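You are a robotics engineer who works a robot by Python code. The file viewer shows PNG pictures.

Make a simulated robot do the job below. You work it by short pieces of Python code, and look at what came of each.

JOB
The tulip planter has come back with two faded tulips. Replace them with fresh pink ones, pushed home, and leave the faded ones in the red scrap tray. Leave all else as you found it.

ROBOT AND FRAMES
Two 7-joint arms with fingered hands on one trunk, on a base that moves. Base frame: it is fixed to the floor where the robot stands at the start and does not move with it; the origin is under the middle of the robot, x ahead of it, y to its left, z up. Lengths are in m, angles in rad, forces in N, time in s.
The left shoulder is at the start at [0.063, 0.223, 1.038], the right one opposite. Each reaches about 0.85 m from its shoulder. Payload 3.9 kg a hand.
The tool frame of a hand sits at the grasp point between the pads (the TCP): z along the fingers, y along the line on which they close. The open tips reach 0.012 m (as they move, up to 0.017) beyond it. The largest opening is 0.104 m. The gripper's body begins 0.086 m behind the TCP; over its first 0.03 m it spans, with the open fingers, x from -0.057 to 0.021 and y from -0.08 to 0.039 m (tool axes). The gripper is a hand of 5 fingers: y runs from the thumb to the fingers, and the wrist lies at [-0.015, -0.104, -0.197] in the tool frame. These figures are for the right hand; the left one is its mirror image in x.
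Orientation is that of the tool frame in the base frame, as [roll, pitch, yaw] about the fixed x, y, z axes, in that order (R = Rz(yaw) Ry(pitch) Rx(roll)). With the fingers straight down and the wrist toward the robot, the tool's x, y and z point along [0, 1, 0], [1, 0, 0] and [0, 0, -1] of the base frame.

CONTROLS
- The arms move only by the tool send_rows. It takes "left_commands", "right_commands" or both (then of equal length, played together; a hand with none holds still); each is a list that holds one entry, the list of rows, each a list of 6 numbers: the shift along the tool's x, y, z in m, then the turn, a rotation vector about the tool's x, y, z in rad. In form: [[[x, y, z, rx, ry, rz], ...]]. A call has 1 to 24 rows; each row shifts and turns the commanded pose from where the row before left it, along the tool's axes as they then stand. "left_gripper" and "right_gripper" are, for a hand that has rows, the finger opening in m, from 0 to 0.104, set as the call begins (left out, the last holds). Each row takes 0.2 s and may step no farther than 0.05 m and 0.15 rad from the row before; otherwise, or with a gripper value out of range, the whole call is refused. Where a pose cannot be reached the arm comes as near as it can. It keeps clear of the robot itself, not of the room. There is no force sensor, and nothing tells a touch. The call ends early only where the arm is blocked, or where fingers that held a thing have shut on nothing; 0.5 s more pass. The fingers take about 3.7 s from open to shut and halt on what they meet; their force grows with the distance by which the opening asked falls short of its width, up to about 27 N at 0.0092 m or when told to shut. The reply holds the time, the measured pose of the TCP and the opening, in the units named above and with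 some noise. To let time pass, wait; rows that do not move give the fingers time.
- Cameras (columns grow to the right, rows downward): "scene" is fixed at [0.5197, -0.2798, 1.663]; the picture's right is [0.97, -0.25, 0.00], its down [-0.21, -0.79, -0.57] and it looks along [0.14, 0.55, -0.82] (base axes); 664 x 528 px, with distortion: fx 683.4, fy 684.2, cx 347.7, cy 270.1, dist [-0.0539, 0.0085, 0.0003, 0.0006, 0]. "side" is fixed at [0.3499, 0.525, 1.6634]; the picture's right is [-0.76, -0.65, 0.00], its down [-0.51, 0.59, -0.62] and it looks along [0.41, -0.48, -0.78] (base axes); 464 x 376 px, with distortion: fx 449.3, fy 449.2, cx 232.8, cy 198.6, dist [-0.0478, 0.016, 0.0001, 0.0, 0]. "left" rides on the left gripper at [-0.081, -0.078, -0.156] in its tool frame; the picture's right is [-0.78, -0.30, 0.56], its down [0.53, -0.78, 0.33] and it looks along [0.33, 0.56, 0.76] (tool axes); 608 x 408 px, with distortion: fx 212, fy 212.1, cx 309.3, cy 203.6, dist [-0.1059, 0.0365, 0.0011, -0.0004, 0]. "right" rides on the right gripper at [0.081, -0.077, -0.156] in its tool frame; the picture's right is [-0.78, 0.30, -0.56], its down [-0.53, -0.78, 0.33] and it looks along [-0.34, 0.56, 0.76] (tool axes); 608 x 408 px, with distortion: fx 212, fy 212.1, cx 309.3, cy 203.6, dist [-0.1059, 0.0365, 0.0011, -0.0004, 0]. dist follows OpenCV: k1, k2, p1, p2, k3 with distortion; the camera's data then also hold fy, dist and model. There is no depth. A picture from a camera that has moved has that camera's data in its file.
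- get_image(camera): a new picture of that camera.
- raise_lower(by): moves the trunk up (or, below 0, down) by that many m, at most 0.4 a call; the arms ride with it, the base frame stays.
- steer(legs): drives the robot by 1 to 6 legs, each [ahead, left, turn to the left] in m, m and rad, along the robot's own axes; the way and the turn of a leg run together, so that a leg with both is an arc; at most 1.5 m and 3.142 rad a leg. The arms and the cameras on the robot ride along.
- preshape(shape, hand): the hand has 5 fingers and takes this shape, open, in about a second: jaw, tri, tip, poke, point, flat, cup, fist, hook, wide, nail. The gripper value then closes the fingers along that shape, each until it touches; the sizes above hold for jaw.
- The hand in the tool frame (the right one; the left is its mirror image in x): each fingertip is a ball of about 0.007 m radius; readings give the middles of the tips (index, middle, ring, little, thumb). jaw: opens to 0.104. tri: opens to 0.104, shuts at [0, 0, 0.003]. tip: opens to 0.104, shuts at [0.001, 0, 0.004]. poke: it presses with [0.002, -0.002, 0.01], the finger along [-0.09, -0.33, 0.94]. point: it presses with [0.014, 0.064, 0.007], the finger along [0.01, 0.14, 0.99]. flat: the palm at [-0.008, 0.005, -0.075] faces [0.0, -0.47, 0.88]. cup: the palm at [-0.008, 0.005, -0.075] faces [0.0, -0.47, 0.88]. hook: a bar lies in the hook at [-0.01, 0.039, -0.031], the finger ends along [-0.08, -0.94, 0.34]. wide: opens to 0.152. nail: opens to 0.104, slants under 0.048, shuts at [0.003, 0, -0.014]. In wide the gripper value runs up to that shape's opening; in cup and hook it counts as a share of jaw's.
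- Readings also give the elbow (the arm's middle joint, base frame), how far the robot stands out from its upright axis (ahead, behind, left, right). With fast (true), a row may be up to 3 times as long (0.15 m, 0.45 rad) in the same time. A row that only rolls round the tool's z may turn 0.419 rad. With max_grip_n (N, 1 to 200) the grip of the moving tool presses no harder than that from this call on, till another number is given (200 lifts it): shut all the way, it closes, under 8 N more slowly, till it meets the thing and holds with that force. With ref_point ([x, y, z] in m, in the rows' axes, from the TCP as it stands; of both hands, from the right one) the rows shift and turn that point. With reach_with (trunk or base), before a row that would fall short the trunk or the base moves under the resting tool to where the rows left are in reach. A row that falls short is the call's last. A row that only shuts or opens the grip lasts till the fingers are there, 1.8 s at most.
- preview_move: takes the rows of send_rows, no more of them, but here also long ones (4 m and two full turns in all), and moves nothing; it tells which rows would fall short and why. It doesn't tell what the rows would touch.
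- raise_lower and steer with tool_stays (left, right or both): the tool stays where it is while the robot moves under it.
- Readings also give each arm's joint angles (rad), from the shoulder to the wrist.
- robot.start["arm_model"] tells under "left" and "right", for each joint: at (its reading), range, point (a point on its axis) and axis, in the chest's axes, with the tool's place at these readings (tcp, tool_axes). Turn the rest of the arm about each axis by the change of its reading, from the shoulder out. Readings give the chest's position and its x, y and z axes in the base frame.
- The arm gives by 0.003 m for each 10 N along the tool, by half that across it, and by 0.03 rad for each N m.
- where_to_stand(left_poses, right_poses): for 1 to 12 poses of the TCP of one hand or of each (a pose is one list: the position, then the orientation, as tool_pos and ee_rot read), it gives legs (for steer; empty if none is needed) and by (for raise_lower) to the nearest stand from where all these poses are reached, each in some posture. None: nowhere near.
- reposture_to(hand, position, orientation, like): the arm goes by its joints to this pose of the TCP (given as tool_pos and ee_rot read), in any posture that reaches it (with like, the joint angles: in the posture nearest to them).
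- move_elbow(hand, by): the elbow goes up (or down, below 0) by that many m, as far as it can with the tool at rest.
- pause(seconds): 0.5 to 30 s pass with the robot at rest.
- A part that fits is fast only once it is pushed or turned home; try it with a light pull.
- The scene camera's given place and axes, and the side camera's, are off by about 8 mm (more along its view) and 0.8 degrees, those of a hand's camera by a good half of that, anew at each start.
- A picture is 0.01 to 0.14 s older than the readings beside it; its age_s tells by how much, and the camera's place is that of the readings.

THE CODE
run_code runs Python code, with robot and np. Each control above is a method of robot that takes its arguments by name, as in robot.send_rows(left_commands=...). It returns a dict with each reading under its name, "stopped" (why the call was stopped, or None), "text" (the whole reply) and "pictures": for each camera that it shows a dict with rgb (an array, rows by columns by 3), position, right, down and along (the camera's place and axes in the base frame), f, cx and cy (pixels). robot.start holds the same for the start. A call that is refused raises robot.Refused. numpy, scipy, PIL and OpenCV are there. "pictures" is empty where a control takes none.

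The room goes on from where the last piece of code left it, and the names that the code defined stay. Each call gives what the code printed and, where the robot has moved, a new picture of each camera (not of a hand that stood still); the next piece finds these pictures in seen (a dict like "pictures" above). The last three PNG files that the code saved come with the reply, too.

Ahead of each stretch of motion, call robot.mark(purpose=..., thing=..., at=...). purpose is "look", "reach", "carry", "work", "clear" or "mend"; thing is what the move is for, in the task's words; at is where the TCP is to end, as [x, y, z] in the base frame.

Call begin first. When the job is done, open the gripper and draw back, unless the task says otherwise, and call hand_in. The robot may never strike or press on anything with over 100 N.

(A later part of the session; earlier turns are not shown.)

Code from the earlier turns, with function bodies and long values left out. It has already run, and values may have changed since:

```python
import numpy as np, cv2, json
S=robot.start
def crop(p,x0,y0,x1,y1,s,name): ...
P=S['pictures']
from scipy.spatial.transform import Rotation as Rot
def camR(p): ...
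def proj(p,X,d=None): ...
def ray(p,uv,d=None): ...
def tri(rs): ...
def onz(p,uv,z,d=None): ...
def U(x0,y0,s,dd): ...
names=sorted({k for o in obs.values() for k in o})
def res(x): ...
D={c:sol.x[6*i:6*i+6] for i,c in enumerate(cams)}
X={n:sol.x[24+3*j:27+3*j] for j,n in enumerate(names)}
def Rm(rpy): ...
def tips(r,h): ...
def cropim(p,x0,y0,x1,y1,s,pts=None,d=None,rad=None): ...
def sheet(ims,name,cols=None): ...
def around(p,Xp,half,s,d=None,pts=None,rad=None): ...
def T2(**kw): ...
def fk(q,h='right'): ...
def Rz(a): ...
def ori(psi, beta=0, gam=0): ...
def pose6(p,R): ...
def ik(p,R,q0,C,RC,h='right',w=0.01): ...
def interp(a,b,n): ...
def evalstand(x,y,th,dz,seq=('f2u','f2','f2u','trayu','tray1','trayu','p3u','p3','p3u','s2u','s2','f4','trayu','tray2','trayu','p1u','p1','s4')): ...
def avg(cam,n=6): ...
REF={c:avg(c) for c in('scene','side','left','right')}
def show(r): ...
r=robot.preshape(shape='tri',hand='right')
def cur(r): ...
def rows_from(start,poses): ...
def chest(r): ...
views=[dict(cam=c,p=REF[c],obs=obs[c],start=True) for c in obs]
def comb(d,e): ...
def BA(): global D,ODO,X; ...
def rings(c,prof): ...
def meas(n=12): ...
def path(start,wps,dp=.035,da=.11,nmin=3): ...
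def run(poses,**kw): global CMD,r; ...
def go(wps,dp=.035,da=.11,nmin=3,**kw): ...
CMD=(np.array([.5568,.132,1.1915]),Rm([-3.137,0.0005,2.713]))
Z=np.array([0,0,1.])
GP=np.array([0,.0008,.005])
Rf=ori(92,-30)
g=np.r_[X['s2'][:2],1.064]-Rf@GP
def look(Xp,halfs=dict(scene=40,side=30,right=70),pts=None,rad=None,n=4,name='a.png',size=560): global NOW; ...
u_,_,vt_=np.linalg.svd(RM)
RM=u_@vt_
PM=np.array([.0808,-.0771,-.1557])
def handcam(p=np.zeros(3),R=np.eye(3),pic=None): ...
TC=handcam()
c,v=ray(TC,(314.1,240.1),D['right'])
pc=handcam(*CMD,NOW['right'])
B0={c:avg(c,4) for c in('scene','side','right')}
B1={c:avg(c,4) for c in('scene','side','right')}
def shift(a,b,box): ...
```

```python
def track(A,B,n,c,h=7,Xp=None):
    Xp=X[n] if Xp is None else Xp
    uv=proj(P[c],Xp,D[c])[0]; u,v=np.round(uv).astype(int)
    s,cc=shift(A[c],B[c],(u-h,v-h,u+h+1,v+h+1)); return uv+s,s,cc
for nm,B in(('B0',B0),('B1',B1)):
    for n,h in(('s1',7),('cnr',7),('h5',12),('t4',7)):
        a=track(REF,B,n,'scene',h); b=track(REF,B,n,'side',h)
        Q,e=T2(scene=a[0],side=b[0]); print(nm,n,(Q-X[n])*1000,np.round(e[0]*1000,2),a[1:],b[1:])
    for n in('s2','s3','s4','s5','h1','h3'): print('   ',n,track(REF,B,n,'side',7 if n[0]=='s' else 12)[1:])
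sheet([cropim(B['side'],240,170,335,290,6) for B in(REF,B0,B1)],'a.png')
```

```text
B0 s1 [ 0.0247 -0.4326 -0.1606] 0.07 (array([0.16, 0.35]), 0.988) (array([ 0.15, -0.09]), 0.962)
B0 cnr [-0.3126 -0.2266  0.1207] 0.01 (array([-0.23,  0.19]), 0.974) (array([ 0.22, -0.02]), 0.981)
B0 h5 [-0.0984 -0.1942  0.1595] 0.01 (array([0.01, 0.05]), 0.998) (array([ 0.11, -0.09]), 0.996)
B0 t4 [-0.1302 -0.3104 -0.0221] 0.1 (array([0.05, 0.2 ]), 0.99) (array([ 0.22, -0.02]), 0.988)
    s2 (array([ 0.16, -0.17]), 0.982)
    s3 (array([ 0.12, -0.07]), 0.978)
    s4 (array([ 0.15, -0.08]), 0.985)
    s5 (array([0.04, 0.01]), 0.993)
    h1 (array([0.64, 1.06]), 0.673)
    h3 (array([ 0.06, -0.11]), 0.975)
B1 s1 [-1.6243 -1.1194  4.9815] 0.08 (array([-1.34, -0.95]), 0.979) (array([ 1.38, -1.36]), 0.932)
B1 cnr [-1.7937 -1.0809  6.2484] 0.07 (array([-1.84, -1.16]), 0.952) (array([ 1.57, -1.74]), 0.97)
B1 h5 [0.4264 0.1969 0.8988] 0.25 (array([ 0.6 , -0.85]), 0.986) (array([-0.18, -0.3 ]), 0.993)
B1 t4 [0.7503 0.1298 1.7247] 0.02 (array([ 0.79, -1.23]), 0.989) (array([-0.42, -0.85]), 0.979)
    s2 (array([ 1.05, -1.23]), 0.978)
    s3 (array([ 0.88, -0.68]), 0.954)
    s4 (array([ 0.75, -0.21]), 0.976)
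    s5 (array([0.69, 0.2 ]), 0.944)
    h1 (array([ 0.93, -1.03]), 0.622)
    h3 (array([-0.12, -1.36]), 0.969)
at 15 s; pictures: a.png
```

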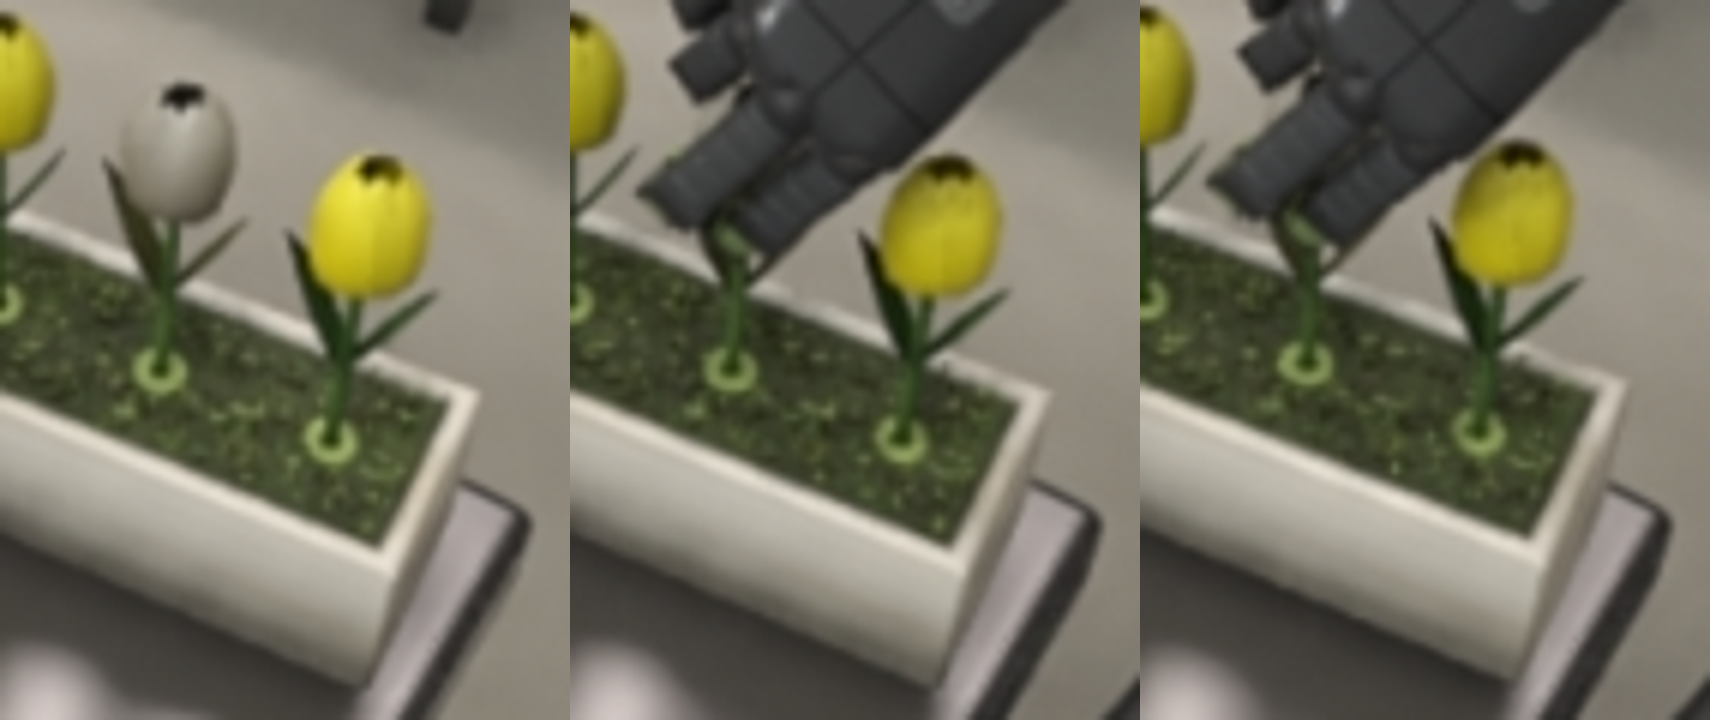

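```python
# hand joints from the start picture
pl,Rl=np.array(S['left_tool_pos']),Rm(S['left_ee_rot'])
for n,(uv,xt) in dict(iM=((575,205),-.014),iP=((690,390),-.016),iD=((760,465),-.014),mM=((620,140),.004),mP=((782,285),.003),mD=((820,390),.004),tI=((190,530),-.008),tM=((195,380),-.004),tB=((215,230),-.004),back=((520,30),.01)).items():
    c,v=ray(P['scene'],U(60,70,6,{0:uv})[0],D['scene']); c=Rl.T@(c-pl); v=Rl.T@v; print(n,c+v*(xt-c[0])/v[0])
def seg(a,b,ra,rb=None,n=6):
    rb=ra if rb is None else rb
    return [np.r_[np.array(a)*(1-t)+np.array(b)*t,ra*(1-t)+rb*t] for t in np.linspace(0,1,n)]
def handmodel(w,shape,left=False):
    M={}; yt=w/2+.007
    def finger(x0,x1,tip):
        m=np.array([.018,-.073]); t=np.array(tip); d=t-m; n=np.array([d[1],-d[0]])/np.linalg.norm(d)
        pip=m+.55*d+.016*n
        return seg([x0,*m],[(x0+x1)/2,*pip],.011,.010)+seg([(x0+x1)/2,*pip],[x1,*t],.010,.007)
    M['index']=finger(.012,.0075,(yt,.004)); M['middle']=finger(-.009,-.01,(yt,.004))
    if shape=='jaw': M['ring']=finger(-.028,-.028,(yt,0))+finger(-.047,-.043,(yt,-.019))
    else: M['ring']=sum([seg([x,.018,-.073],[x,.022,z],.011,.010)+seg([x,.022,z],[x,-.005,z-.012],.010) for x,z in((-.028,-.03),(-.046,-.04))],[])
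    M['thumb']=seg([0,-yt,.003],[0,-(yt+.045)/2-.004,-.04],.009,.012)+seg([0,-(yt+.045)/2-.004,-.04],[0,-.045,-.09],.012,.016)
    M['palm']=sum([seg([x,.008,-.082],[x*.6-.006,-.055,-.132],.018,.026) for x in(.006,-.017,-.04)],[])
    M['wrist']=seg([-.015,-.065,-.145],[-.015,-.104,-.197],.036,.04)+seg([-.015,-.104,-.197],[-.015,-.137,-.241],.04,.055,3)
    M['cam']=seg([.086,-.085,-.168],[.088,-.088,-.172],.024,n=2)+seg([.085,-.085,-.17],[.02,-.095,-.185],.012)
    return {k:np.array(v)*([-1,1,1,1] if left else 1) for k,v in M.items()}
def place(M,pose): return {k:np.c_[pose[0]+v[:,:3]@pose[1].T,v[:,3]] for k,v in M.items()}
E=(X['s5']-X['s1']); E[2]=0; E/=np.linalg.norm(E); N=np.cross(Z,E); print('row azimuth',np.degrees(np.arctan2(E[1],E[0])))
def tulip(b,h): return np.array(seg(h-.007*Z,h+.006*Z,.0165,n=3)+[np.r_[h+.016*Z,.012]]+seg(b,h,.003,n=20))
def leaves(h): return np.array(seg(h-.065*Z,h-.015*Z+.028*E,.005)+seg(h-.065*Z,h-.02*Z-.028*E,.005))
OB={}
for k in '12345': OB['tul'+k]=tulip(X['s'+k],X['h'+k]); OB['leaf'+k]=leaves(X['h'+k])
for k in '1234': OB['rack'+k]=np.r_[tulip(X['r'+k],X['g'+k]),leaves(X['g'+k])]
OB['pole']=np.array(seg([.498,.478,.89],[.498,.478,1.38],.014,n=30)+seg([.846,.535,.89],[.846,.535,1.38],.014,n=30)+sum([seg([.498,.478,z],[.846,.535,z],.02,n=20) for z in(1.14,1.35)],[]))
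OB['rimL']=np.array(sum([seg(X['cnl']-z*Z-.003*N,X['cfl']-z*Z-.003*N,.003,n=60) for z in(.003,.02,.04)],[]))
OB['rimR']=np.array(seg(X['cnr']-.003*Z,X['cfr']-.003*Z,.003,n=60)+seg(X['cfl']-.003*Z,X['cfr']-.003*Z,.003,n=15)+seg(X['cnl']-.003*Z,X['cnr']-.003*Z,.003,n=15))
OB['block']=np.array(seg(X['knr'],X['kfr'],.002,n=50))
def clear(H,O,top=4):
    out=[]
    for a,A in H.items():
        for b,B in O.items():
            out.append((round(float((np.linalg.norm(A[:,None,:3]-B[None,:,:3],axis=2)-A[:,None,3]-B[None,:,3]).min()),4),a,b))
        out.append((round(float((A[:,2]-A[:,3]).min()-.888),4),a,'table'))
    return sorted(out)[:top]
HR={'R'+k:v for k,v in place(handmodel(.028,'tri'),(g,Rf)).items()}
g4=np.r_[X['s4'][:2],1.064]-Rf@GP
HR4={'R4'+k:v for k,v in place(handmodel(.058,'tri'),(g4,Rf)).items()}
ML=handmodel(.104,'jaw',True); LT=np.array(r['left_fingertips'])
def lpose(tip,az,tilt,roll=0):
    R=Rz(az)@Rot.from_euler('x',roll,degrees=True).as_matrix()@ori(0,0,-tilt); return (np.array(tip)-R@LT[0],R)
tipL=X['s3']+.033*E+.008*N; tipL[2]=.9572+.007
LH=lpose(tipL,-24,20,2); print(LH[1]); tt=LH[0]+LT@LH[1].T; print(tt,(tt-X['s3'])@np.array([E,N]).T)
CL=(np.array(r['left_tool_pos']),Rm(r['left_ee_rot']))
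LW=[lpose([.52,.235,1.07],-12,16,2),lpose(tipL+[-.035,.03,.025],-24,20,2),lpose(tipL+.008*Z,-24,20,2)]
pp=path(CL,LW,dp=.04,da=.13); q=np.array(r['left_joint angles']); C,RC=chest(r)
for ps in pp+[LH]:
    q,e=ik(*ps,q,C,RC,'left'); print(ps[0],np.round(q,2),round(e,4),clear(place(ML,ps),{**OB,**HR},3))
print(clear(place(ML,LH),{**OB,**HR,**HR4},14))
print(robot.preview_move(left_commands=[rows_from(CL,pp)])['text'],len(pp))
```

```text
iM [-0.014   0.0334 -0.0854]
iP [-0.016   0.0443 -0.0397]
iD [-0.014   0.0531 -0.0161]
mM [ 0.004   0.0426 -0.0832]
mP [ 0.003   0.0645 -0.0441]
mD [ 0.004   0.0668 -0.0156]
tI [-0.008  -0.0532 -0.0205]
tM [-0.004  -0.0426 -0.0527]
tB [-0.004  -0.0293 -0.0855]
back [ 0.01    0.0303 -0.1058]
row azimuth 13.493731254192989
[[ 0.4065  0.8536  0.3258]
 [ 0.913  -0.3931 -0.1092]
 [ 0.0349  0.3418 -0.9391]]
[[0.7101 0.1421 0.9642]
 [0.7184 0.1578 0.9645]
 [0.7252 0.1729 0.9692]
 [0.7225 0.1896 0.9866]
 [0.6123 0.1943 0.9255]] [[ 0.033   0.008 ]
 [ 0.0448  0.0214]
 [ 0.0549  0.0345]
 [ 0.0562  0.0514]
 [-0.0499  0.0816]]
[0.2177 0.2853 1.2354] [ 1.49  0.97 -0.57  1.88  1.29 -1.97  0.61] 0.0 [(0.2643, 'index', 'pole'), (0.2703, 'cam', 'Rwrist'), (0.2743, 'middle', 'pole')]
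[0.227  0.2851 1.2266] [ 1.44  0.98 -0.55  1.89  1.32 -1.91  0.55] 0.0 [(0.2544, 'index', 'pole'), (0.2623, 'middle', 'pole'), (0.2675, 'cam', 'Rwrist')]
[0.2407 0.2845 1.2143] [ 1.38  0.98 -0.52  1.9   1.36 -1.82  0.45] 0.0 [(0.2418, 'index', 'pole'), (0.2467, 'middle', 'pole'), (0.2531, 'ring', 'pole')]
[0.2558 0.2835 1.2015] [ 1.31  0.98 -0.5   1.91  1.39 -1.74  0.35] 0.0 [(0.2303, 'index', 'pole'), (0.2319, 'middle', 'pole'), (0.235, 'ring', 'pole')]
[0.2726 0.2821 1.188 ] [ 1.25  0.96 -0.48  1.91  1.43 -1.67  0.25] 0.0 [(0.2171, 'middle', 'pole'), (0.2176, 'ring', 'pole'), (0.2191, 'index', 'pole')]
[0.2913 0.2801 1.1736] [ 1.2   0.94 -0.47  1.9   1.46 -1.6   0.14] 0.0 [(0.1993, 'ring', 'pole'), (0.2027, 'middle', 'pole'), (0.2084, 'index', 'pole')]
[0.3124 0.2776 1.1581] [ 1.15  0.9  -0.47  1.88  1.48 -1.55  0.02] 0.0 [(0.1831, 'ring', 'pole'), (0.1856, 'index', 'rack1'), (0.1881, 'middle', 'rack1')]
[0.3363 0.2744 1.1413] [ 1.12  0.85 -0.48  1.86  1.51 -1.5  -0.1 ] 0.0 [(0.159, 'middle', 'rack1'), (0.1597, 'index', 'rack1'), (0.1627, 'ring', 'rack1')]
[0.3639 0.2704 1.1226] [ 1.08  0.78 -0.5   1.82  1.52 -1.46 -0.23] 0.0 [(0.1285, 'middle', 'rack1'), (0.1285, 'ring', 'rack1'), (0.1333, 'index', 'rack1')]
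[0.396  0.2653 1.1016] [ 1.06  0.7  -0.54  1.76  1.54 -1.43 -0.36] 0.0 [(0.0931, 'ring', 'rack1'), (0.0982, 'middle', 'rack1'), (0.1079, 'index', 'rack1')]
[0.4294 0.2598 1.0805] [ 1.05  0.62 -0.58  1.69  1.54 -1.4  -0.47] 0.0 [(0.064, 'ring', 'rack1'), (0.0749, 'middle', 'rack1'), (0.0888, 'index', 'rack1')]
[0.4629 0.2539 1.0597] [ 1.04  0.54 -0.61  1.62  1.54 -1.38 -0.57] 0.0 [(0.0456, 'ring', 'rack1'), (0.0639, 'middle', 'rack1'), (0.0807, 'index', 'rack1')]
[0.4969 0.247  1.0399] [ 1.03  0.45 -0.65  1.53  1.53 -1.35 -0.66] 0.0 [(0.0453, 'ring', 'rack1'), (0.0632, 'palm', 'rack1'), (0.0688, 'ring', 'rack2')]
[0.5311 0.2381 1.0215] [ 1.03  0.36 -0.69  1.44  1.53 -1.32 -0.74] 0.0 [(0.0423, 'palm', 'rack1'), (0.0426, 'ring', 'rack1'), (0.0555, 'index', 'Rindex')]
[0.5653 0.2274 1.0039] [ 1.04  0.28 -0.72  1.35  1.52 -1.3  -0.81] 0.0 [(0.0364, 'palm', 'rack1'), (0.0444, 'index', 'Rindex'), (0.0509, 'index', 'Rmiddle')]
[0.599  0.2144 0.987 ] [ 1.04  0.19 -0.75  1.26  1.5  -1.26 -0.87] 0.0 [(0.0318, 'palm', 'rack1'), (0.0394, 'wrist', 'rack1'), (0.0424, 'index', 'Rindex')]
[0.6316 0.1983 0.9708] [ 1.03  0.11 -0.78  1.19  1.47 -1.21 -0.9 ] 0.0 [(0.0205, 'index', 'rimL'), (0.0266, 'middle', 'rimL'), (0.0301, 'index', 'leaf3')]
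[0.653  0.1802 0.9604] [ 1.02  0.06 -0.81  1.17  1.44 -1.17 -0.88] 0.0 [(0.0101, 'middle', 'rimL'), (0.0112, 'index', 'leaf3'), (0.0145, 'index', 'tul3')]
[0.6624 0.1708 0.9559] [ 1.02  0.04 -0.82  1.17  1.42 -1.15 -0.87] 0.0 [(0.0032, 'index', 'leaf3'), (0.0084, 'index', 'tul3'), (0.0099, 'ring', 'rimL')]
[0.6624 0.1708 0.9479] [ 1.01  0.04 -0.82  1.16  1.42 -1.14 -0.89] 0.0 [(0.0019, 'ring', 'rimL'), (0.0055, 'index', 'leaf3'), (0.0056, 'middle', 'rimL')]
[(0.0019, 'ring', 'rimL'), (0.0055, 'index', 'leaf3'), (0.0056, 'middle', 'rimL'), (0.0085, 'index', 'tul3'), (0.0145, 'middle', 'tul4'), (0.0152, 'index', 'tul4'), (0.0183, 'index', 'rimL'), (0.0229, 'index', 'leaf4'), (0.0234, 'middle', 'leaf3'), (0.0239, 'middle', 'leaf4'), (0.0254, 'ring', 'tul4'), (0.0278, 'middle', 'tul3'), (0.0279, 'thumb', 'table'), (0.0285, 'palm', 'Rindex')]
every row is in reach
left fingertips at the last pose, as now bent (base frame): [[0.712, 0.141, 0.974], [0.72, 0.156, 0.974], [0.727, 0.172, 0.979], [0.724, 0.188, 0.996], [0.614, 0.193, 0.935]] 19
at 15 s; pictures: scene, side
```

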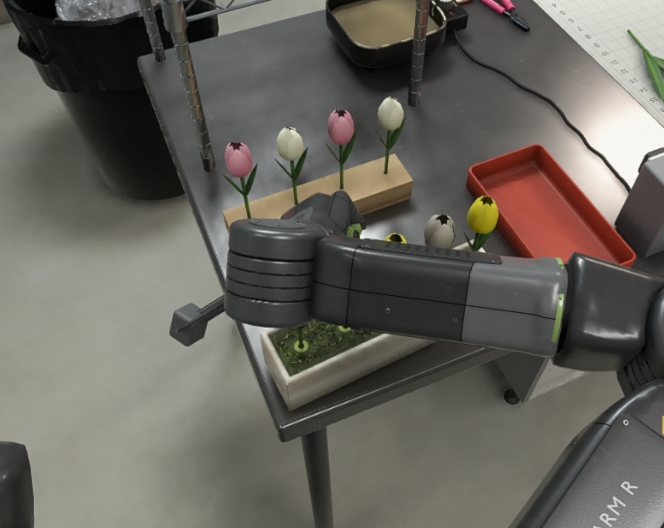

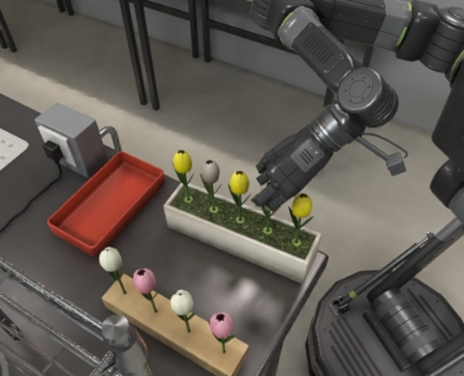

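```python
def handmodel(w,shape,left=False):
    M={}; yt=w/2+.007
    def finger(x0,x1,tip,m,b):
        m=np.array(m); t=np.array(tip); d=t-m; n=np.array([d[1],-d[0]])/np.linalg.norm(d)
        pip=m+.52*d+(b+.012*(1-w/.104))*n
        return seg([x0,*m],[x0,*pip],.011,.010)+seg([x0,*pip],[x1,*t],.010,.007)
    M['index']=finger(.013,.0075,(yt,.004),(.033,-.085),.002); M['middle']=finger(-.007,-.01,(yt,.004),(.04,-.083),.013)
    if shape=='jaw': M['ring']=finger(-.028,-.028,(yt,0),(.038,-.085),.013)+finger(-.047,-.043,(yt,-.019),(.028,-.088),.006)
    else: M['ring']=sum([seg([x,y,-.085],[x,y-.008,z],.011,.010)+seg([x,y-.008,z],[x,-.005,z-.008],.010) for x,y,z in((-.028,.038,-.04),(-.046,.028,-.05))],[])
    M['thumb']=seg([0,-yt,.003],[0,-(yt+.035)/2-.004,-.04],.009,.012)+seg([0,-(yt+.035)/2-.004,-.04],[0,-.033,-.09],.012,.018)
    M['palm']=sum([seg([x,.022,-.097],[x*.6-.006,-.045,-.137],.018,.026) for x in(.006,-.017,-.04)],[])
    M['wrist']=seg([-.015,-.06,-.15],[-.015,-.104,-.197],.036,.04)+seg([-.015,-.104,-.197],[-.015,-.137,-.241],.04,.05,3)
    M['cam']=seg([.086,-.085,-.168],[.088,-.088,-.172],.02,n=2)+seg([.085,-.085,-.17],[.02,-.08,-.17],.012)
    return {k:np.array(v)*([-1,1,1,1] if left else 1) for k,v in M.items()}
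HR={'R'+k:v for k,v in place(handmodel(.028,'tri'),(g,Rf)).items()}
HR4={'R4'+k:v for k,v in place(handmodel(.058,'tri'),(g4,Rf)).items()}
ML=handmodel(.104,'jaw',True)
tipL=X['s3']+.037*E+.009*N; tipL[2]=.9572+.007
LH=lpose(tipL,-26,23,2)
CL=(np.array(r['left_tool_pos'])+[.0015,-.001,.0015],Rm(r['left_ee_rot']))
LW=[lpose([.52,.235,1.07],-12,16,2),lpose(tipL+[-.03,.033,.025],-26,23,2),lpose(tipL+.007*Z,-26,23,2)]
pp=path(CL,LW,dp=.04,da=.13)
for ps in pp[-7:]: print(clear(place(ML,ps),{**OB,**HR},4))
print(clear(place(ML,LH),{**OB,**HR,**HR4},14))
assert min(clear(place(ML,ps),{**OB,**HR},1)[0][0] for ps in pp)>.003
def run2(lp,rp=None,**kw):
    global CMD,CL,r
    n=max(len(lp),len(rp or [])); assert n<=24
    lp=lp+[lp[-1]]*(n-len(lp)); a=dict(left_commands=[rows_from(CL,lp)])
    if rp: rp=rp+[rp[-1]]*(n-len(rp)); a['right_commands']=[rows_from(CMD,rp)]
    r=robot.send_rows(**a,**kw); CL=lp[-1]
    if rp: CMD=rp[-1]
    eL=np.array(r['left_tool_pos'])-CL[0]; eR=np.array(r['right_tool_pos'])-CMD[0]
    print('rows',n,'t',r['t'],'stopped',r['stopped'],{k:v for k,v in r.items() if k not in S and 'allow' not in k},'errL',eL,Rot.from_matrix(Rm(r['left_ee_rot'])@CL[1].T).as_rotvec(),'errR',eR,'w',r['right_grip_width'],'qL',r['left_joint angles'],'elbL',r['left_elbow'])
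    if r['stopped'] or max(np.linalg.norm(eL),np.linalg.norm(eR))>.01: print(r['text']); raise RuntimeError('move fell short')
robot.mark(purpose='reach',thing='tulip planter, to hold it down',at=LH[0].tolist())
run2(pp,path(CMD,[(CMD[0]-.006*Z,Rf)]))
print(r['left_fingertips'])
B2={c:avg(c,4) for c in('scene','side','right','left')}
for n,h in(('s1',7),('cnr',7),('h5',12)):
    print(n,[track(REF,B2,n,c,h)[1:] for c in(['scene','side'] if n=='h5' else ['scene'])])
T=CL[0]+LT@CL[1].T
sheet([around(B2['side'],tipL,40,7,D['side'],T),around(B2['right'],tipL,40,7,D['right'],T),around(B2['left'],tipL,70,4,D['left'],T)],'a.png')
```

```text
[(0.049, 'ring', 'rack1'), (0.0621, 'ring', 'rack2'), (0.064, 'palm', 'rack1'), (0.0669, 'index', 'Rindex')]
[(0.0497, 'palm', 'rack1'), (0.0498, 'index', 'Rmiddle'), (0.0509, 'middle', 'Rmiddle'), (0.0516, 'index', 'Rindex')]
[(0.0363, 'palm', 'rack1'), (0.038, 'index', 'Rmiddle'), (0.0444, 'index', 'Rindex'), (0.0449, 'middle', 'Rmiddle')]
[(0.0243, 'palm', 'rack1'), (0.0265, 'wrist', 'rack1'), (0.0288, 'index', 'Rmiddle'), (0.0318, 'palm', 'Rmiddle')]
[(0.0203, 'index', 'rimL'), (0.0217, 'wrist', 'rack1'), (0.0268, 'middle', 'rimL'), (0.0275, 'palm', 'Rmiddle')]
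[(0.0092, 'middle', 'rimL'), (0.0139, 'index', 'rimL'), (0.0153, 'index', 'leaf3'), (0.0169, 'ring', 'rimL')]
[(0.0056, 'index', 'leaf3'), (0.0089, 'ring', 'rimL'), (0.0095, 'middle', 'rimL'), (0.0098, 'index', 'tul3')]
[(0.002, 'ring', 'rimL'), (0.005, 'middle', 'rimL'), (0.0076, 'index', 'leaf3'), (0.0097, 'index', 'tul3'), (0.0118, 'index', 'tul4'), (0.0128, 'middle', 'tul4'), (0.0166, 'middle', 'leaf4'), (0.0173, 'index', 'rimL'), (0.0212, 'middle', 'leaf3'), (0.0223, 'thumb', 'table'), (0.0246, 'palm', 'tul3'), (0.0255, 'ring', 'tul4'), (0.0258, 'palm', 'Rmiddle'), (0.0266, 'middle', 'tul3')]
rows 20 t 19.6 stopped None {} errL [ 0.0012  0.0005 -0.0002] [ 0.0018  0.0012 -0.0019] errR [ 0.0007 -0.0009  0.0007] w 0.024 qL [1.045, 0.059, -0.881, 1.107, 1.569, -1.098, -0.979] elbL [0.2468, 0.1314, 1.0359]
[[-0.0063, 0.0576, 0.0034], [0.0115, 0.0586, 0.0041], [0.0282, 0.0601, 0.0003], [0.043, 0.0572, -0.0188], [0.0003, -0.0596, 0.0022]]
s1 [(array([1.77, 1.19]), 0.982)]
cnr [(array([2.07, 1.19]), 0.983)]
h5 [(array([ 0.51, -1.18]), 0.987), (array([-0.77,  0.14]), 0.993)]
crop origin 180 175 7
crop origin 242 211 7
crop origin 236 125 4
at 20 s; pictures: scene, right, left, side, a.png
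```

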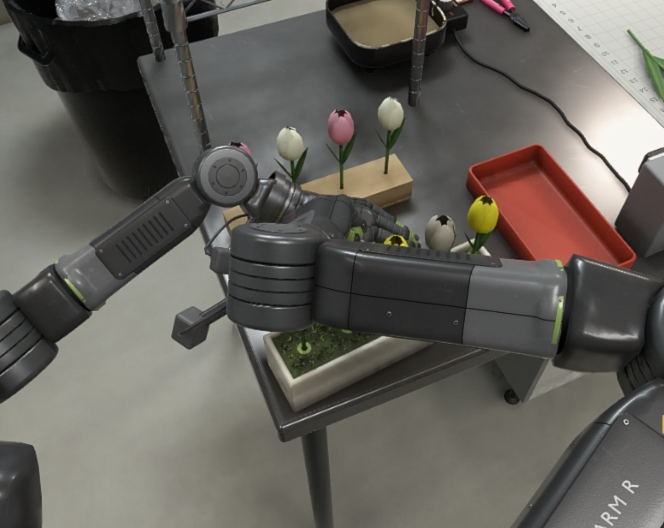

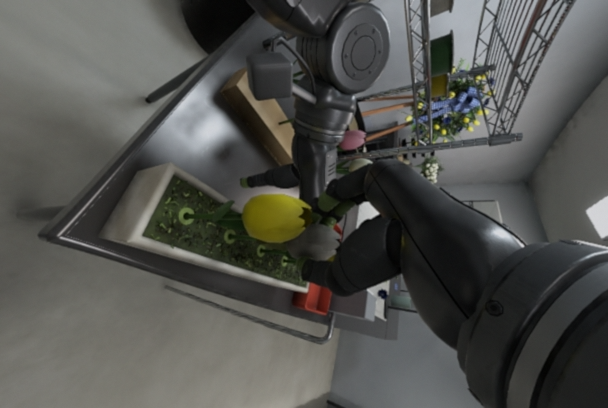

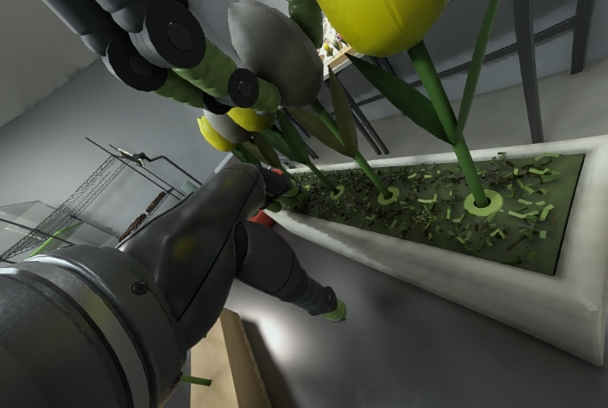

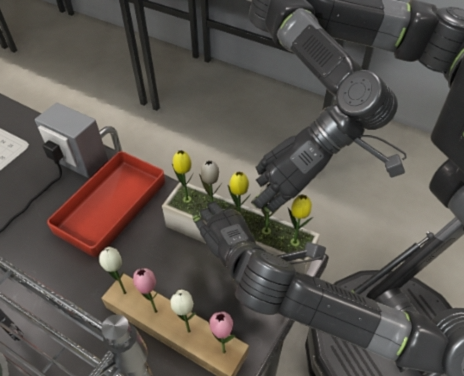

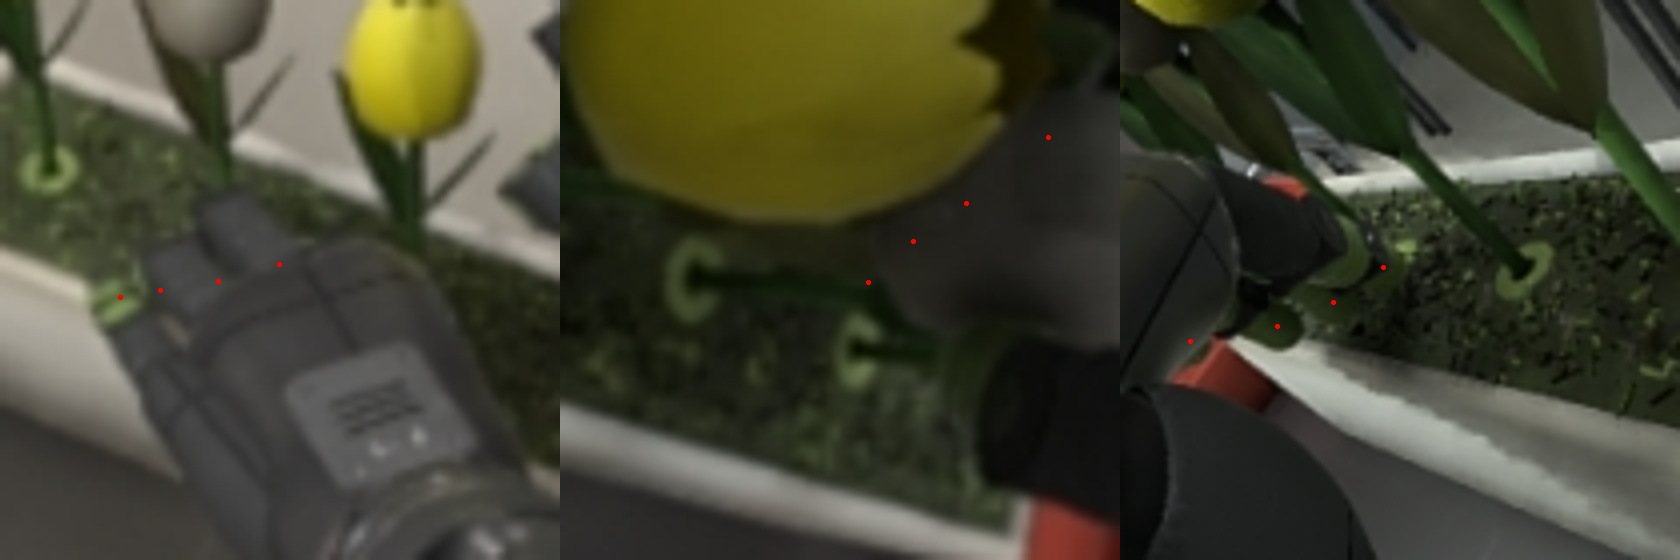

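```python
robot.mark(purpose='work',thing='tulip planter, held down',at=(CL[0]-.010*Z).tolist())
run2(path(CL,[(CL[0]-.010*Z,CL[1])],nmin=4))
print(r['left_fingertips'])
B3={c:avg(c,4) for c in('scene','side','right','left')}
print('hand in side',shift(B2['side'],B3['side'],(220,222,248,248)),'expected',proj(P['side'],CL[0]+CL[1]@[.01,.02,-.12],D['side'])-proj(P['side'],CL[0]+.01*Z+CL[1]@[.01,.02,-.12],D['side']))
sheet([cropim(B['left'],255,150,405,230,6) for B in(B2,B3)],'a.png',1)
```

```text
rows 4 t 20.6 stopped None {} errL [-0.0005  0.0004  0.0018] [ 0.0018 -0.0033 -0.0041] errR [ 0.0004 -0.001   0.0008] w 0.0241 qL [1.044, 0.065, -0.904, 1.094, 1.593, -1.079, -1.002] elbL [0.2416, 0.1318, 1.0387]
[[-0.0058, 0.0585, 0.0027], [0.0113, 0.0596, 0.0044], [0.0282, 0.0601, 0.0003], [0.043, 0.0572, -0.0188], [0.0003, -0.0596, 0.0022]]
hand in side (array([0.04, 2.75]), 0.972) expected [[0.0626 3.6004]]
at 21 s; pictures: scene, left, side, a.png
```

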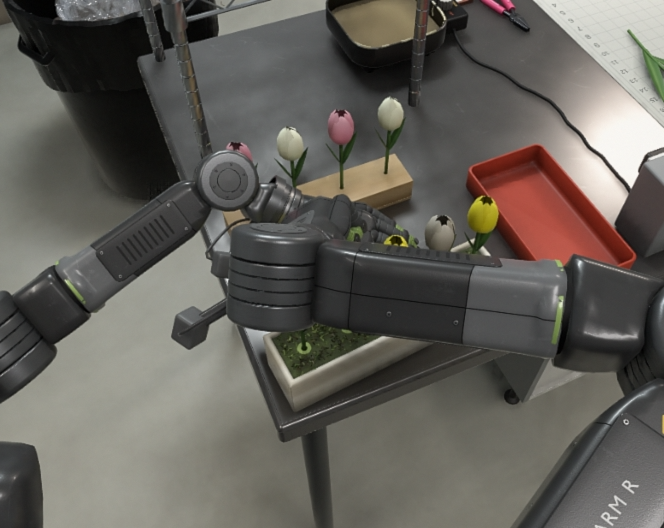

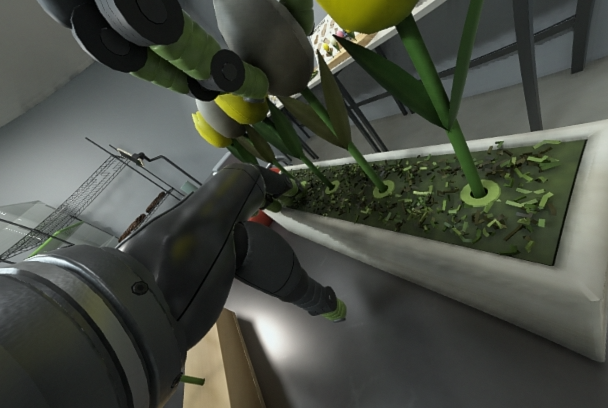

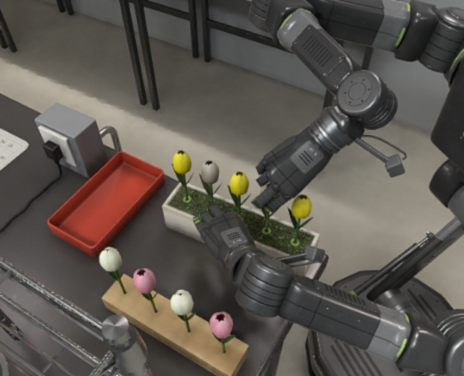

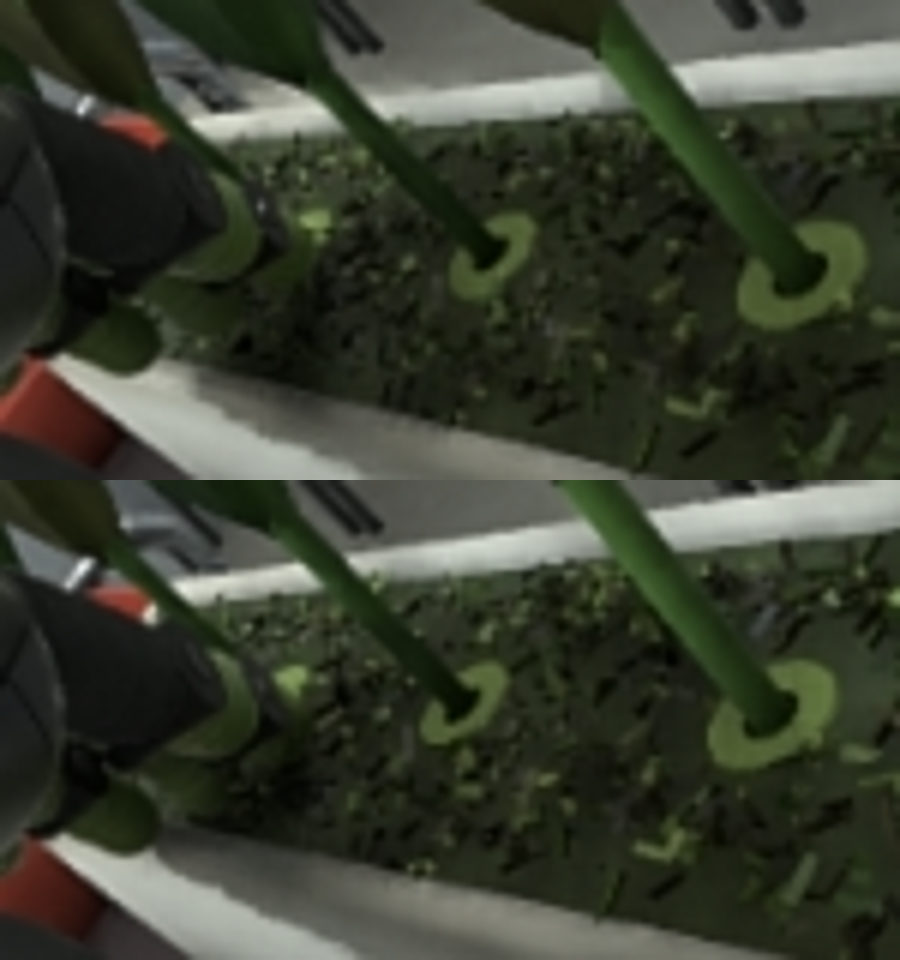

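```python
robot.mark(purpose='work',thing='first faded tulip, pulled out',at=(CMD[0]+.06*Z).tolist())
go([(CMD[0]+.010*Z,Rf)],nmin=5)
print(r['right_fingertips'],r['left_fingertips'],np.array(r['left_tool_pos'])-CL[0])
B4={c:avg(c,4) for c in('scene','side','right','left')}
for n,h in(('s1',7),('cnr',7),('h5',12)):
    print(n,[track(B3,B4,n,c,h)[1:] for c in(['scene','side'] if n=='h5' else ['scene'])])
sheet([cropim(B['left'],190,0,450,230,3) for B in(B3,B4)],'a.png')
```

```text
rows 5 t 22.1 stopped None {"right joints allow a turn about the tool's z of": [5.411, -0.524]} err [ 0.0008 -0.0006  0.0007] rot [0.0013 0.0016 0.0025] w 0.0228 q [1.815, 0.613, -1.592, 2.19, -2.164, 1.646, -2.234] elb [0.8054, -0.1379, 1.2603]
[[0.0093, 0.0188, 0.0036], [-0.0087, 0.019, 0.0048], [-0.0255, -0.0046, -0.0659], [-0.038, -0.0052, -0.0708], [-0.0002, -0.0215, 0.0034]] [[-0.0063, 0.0584, 0.0025], [0.0112, 0.0588, 0.0043], [0.0282, 0.0601, 0.0003], [0.043, 0.0572, -0.0188], [0.0003, -0.0596, 0.0022]] [-0.0009  0.0002  0.0019]
Traceback (most recent call last):
  File "code23", line 7, in <module>
    print(n,[track(B3,B4,n,c,h)[1:] for c in(['scene','side'] if n=='h5' else ['scene'])])
             ~~~~~^^^^^^^^^^^^^
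  File "code19", line 5, in track
    s,cc=shift(A[c],B[c],(u-h,v-h,u+h+1,v+h+1)); return uv+s,s,cc
         ~~~~~^^^^^^^^^^^^^^^^^^^^^^^^^^^^^^^^^
  File "code18", line 13, in shift
    cc,W=cv2.findTransformECC(f(a)[y0:y1,x0:x1].copy(),f(b),W,cv2.MOTION_TRANSLATION,(3,100,1e-6),None,1)
         ~~~~~~~~~~~~~~~~~~~~^^^^^^^^^^^^^^^^^^^^^^^^^^^^^^^^^^^^^^^^^^^^^^^^^^^^^^^^^^^^^^^^^^^^^^^^^^^^
cv2.error: OpenCV(4.12.0) /io/opencv/modules/video/src/ecc.cpp:589: error: (-7:Iterations do not converge) The algorithm stopped before its convergence. The correlation is going to be minimized. Images may be uncorrelated or non-overlapped in function 'findTransformECC'
at 22 s; pictures: scene, right, side
```

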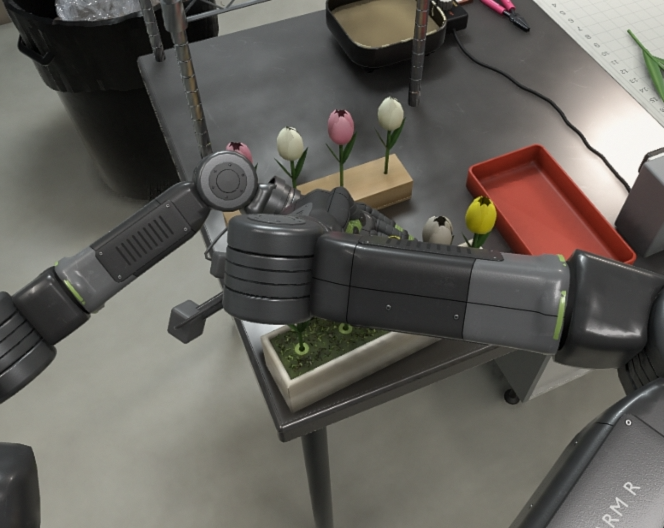

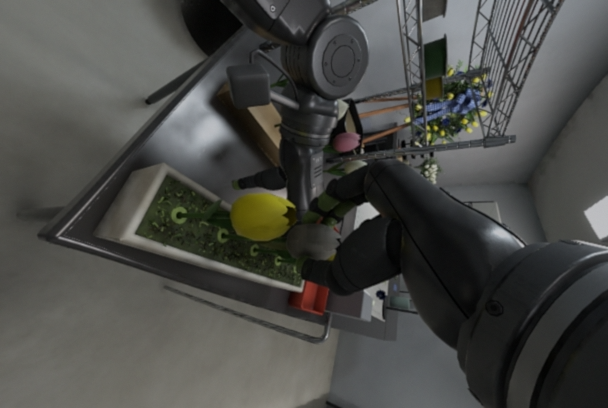

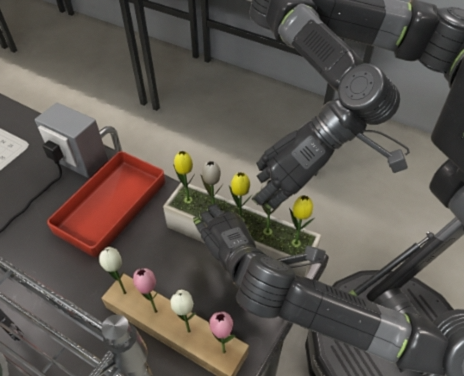

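```python
def shift(a,b,box,m=10):
    x0,y0,x1,y1=box; f=lambda p:cv2.cvtColor(p['f32'],cv2.COLOR_RGB2GRAY)
    t=f(a)[y0:y1,x0:x1].copy(); mt=cv2.matchTemplate(f(b)[y0-m:y1+m,x0-m:x1+m],t,cv2.TM_CCOEFF_NORMED)
    _,cc,_,(i,j)=cv2.minMaxLoc(mt)
    W=np.array([[1,0,x0-m+i],[0,1,y0-m+j]],np.float32)
    try: cc,W=cv2.findTransformECC(t,f(b),W,cv2.MOTION_TRANSLATION,(3,100,1e-6),None,1)
    except cv2.error: cc=0
    return np.round(W[:,2]-[x0,y0],2),round(cc,3)
def planter(B,ns=('s1','s2','s3','s4','s5','cnr','cnl','h5','t4','h1')):
    for n in ns:
        h=12 if n[0]=='h' else 7
        a=track(REF,B,n,'scene',h); b=track(REF,B,n,'side',h)
        if min(a[2],b[2])>.8:
            Q,e=T2(scene=a[0],side=b[0]); print('  ',n,np.round((Q-X[n])*1000,1),np.round(e[0]*1000,2),a[2],b[2])
for B in(B2,B3,B4): print('--'); planter(B)
sheet([cropim(B['left'],190,0,608,408,2) for B in(B3,B4)],'a.png')
```

```text
--
   s1 [ 1.6 -2.1  0. ] 0.02 0.982 0.967
   cnr [ 2.1 -2.   0.2] 0.06 0.983 0.98
   h5 [0.9 1.3 0.2] 0.16 0.987 0.993
   t4 [1.1 0.4 0. ] 0.01 0.988 0.977
--
   s1 [ 1.6 -2.   0. ] 0.0 0.98 0.971
   cnr [ 2.  -2.1  0.2] 0.01 0.984 0.979
   h5 [0.8 1.2 0.2] 0.21 0.988 0.992
   t4 [1.1 0.4 0.1] 0.04 0.984 0.982
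--
   s1 [-1.3 -2.1 -0.2] 0.02 0.989 0.963
   s2 [-1.5 -2.1  0.3] 0.08 0.849 0.821
   cnr [-0.9 -2.4  0.1] 0.05 0.984 0.989
   h5 [-2.   0.6  0.1] 0.0 0.991 0.989
   t4 [-1.8 -0.2  0. ] 0.14 0.982 0.985
at 22 s; pictures: a.png
```

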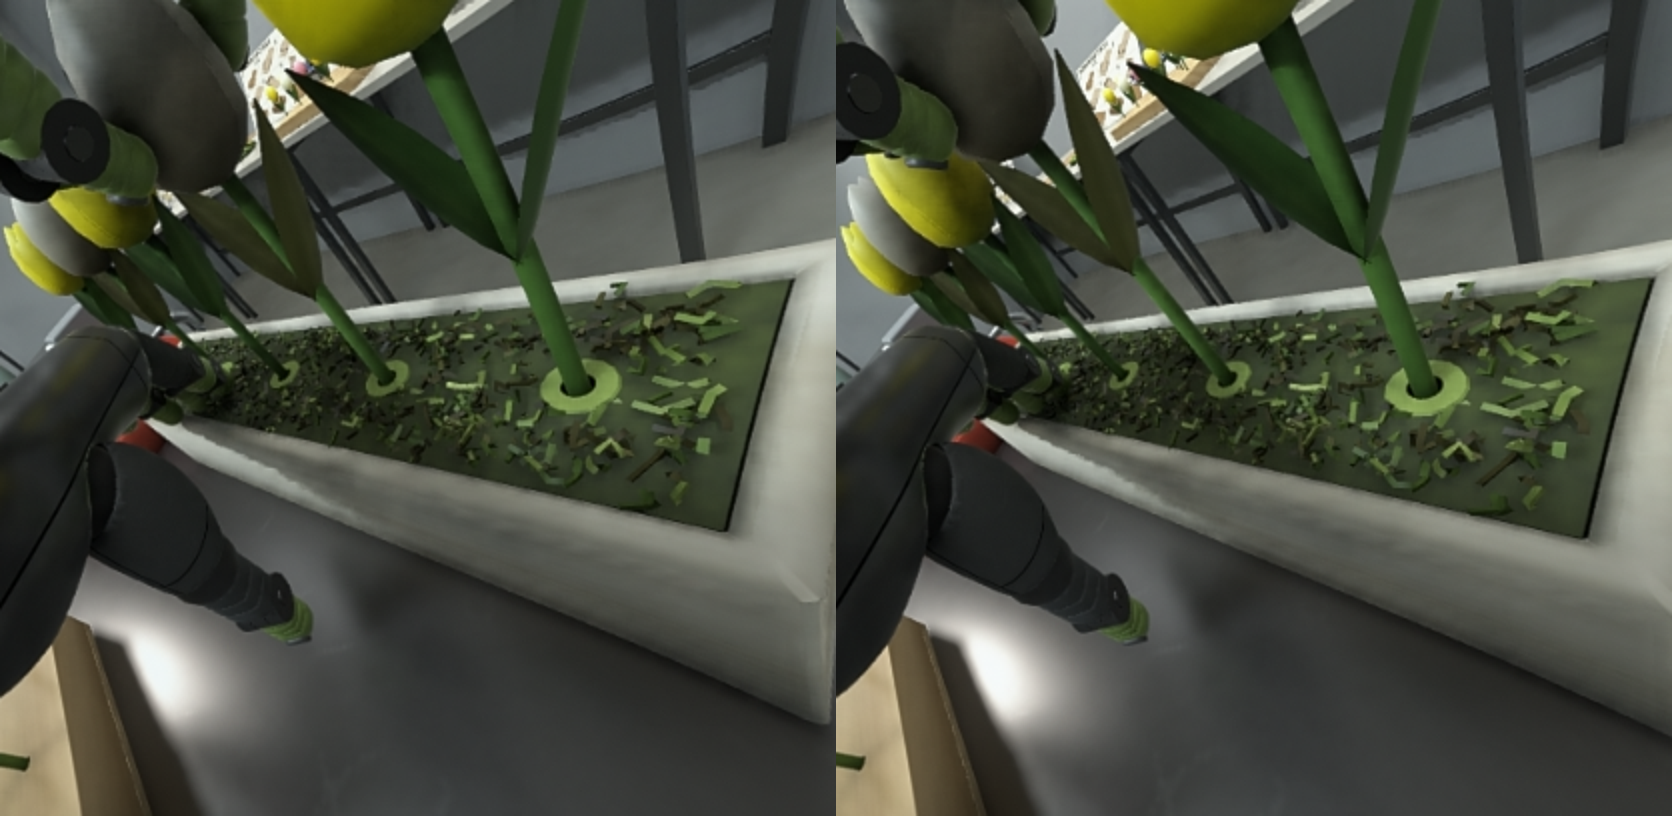

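```python
go([(CMD[0]+[-.0012,-.001,.012],Rf),(CMD[0]+[-.0012,-.001,.058],Rf)],dp=.012)
B5={c:avg(c,4) for c in('scene','side','right','left')}
planter(B5); print(r['right_fingertips'])
sheet([cropim(B5['left'],290,80,420,210,4),cropim(B5['right'],170,170,350,290,4),cropim(B5['side'],240,170,305,245,7),cropim(B5['scene'],310,280,380,345,7)],'a.png',2)
```

```text
rows 7 t 24.1 stopped None {"right joints allow a turn about the tool's z of": [5.585, -0.524]} err [ 0.0006 -0.0006  0.0003] rot [0.0004 0.0026 0.001 ] w 0.0227 q [1.916, 0.604, -1.501, 2.136, -2.019, 1.691, -2.311] elb [0.8035, -0.1459, 1.29]
   s1 [-1.2 -2.1 -0.2] 0.01 0.989 0.962
   cnr [-0.8 -2.4  0.1] 0.02 0.986 0.99
   h1 [-1.3 -2.1  0. ] 0.16 0.839 0.987
[[0.0093, 0.0188, 0.0036], [-0.0092, 0.0178, 0.0032], [-0.0255, -0.0046, -0.0659], [-0.038, -0.0052, -0.0708], [-0.0002, -0.0215, 0.0034]]
at 24 s; pictures: scene, right, side, a.png
```

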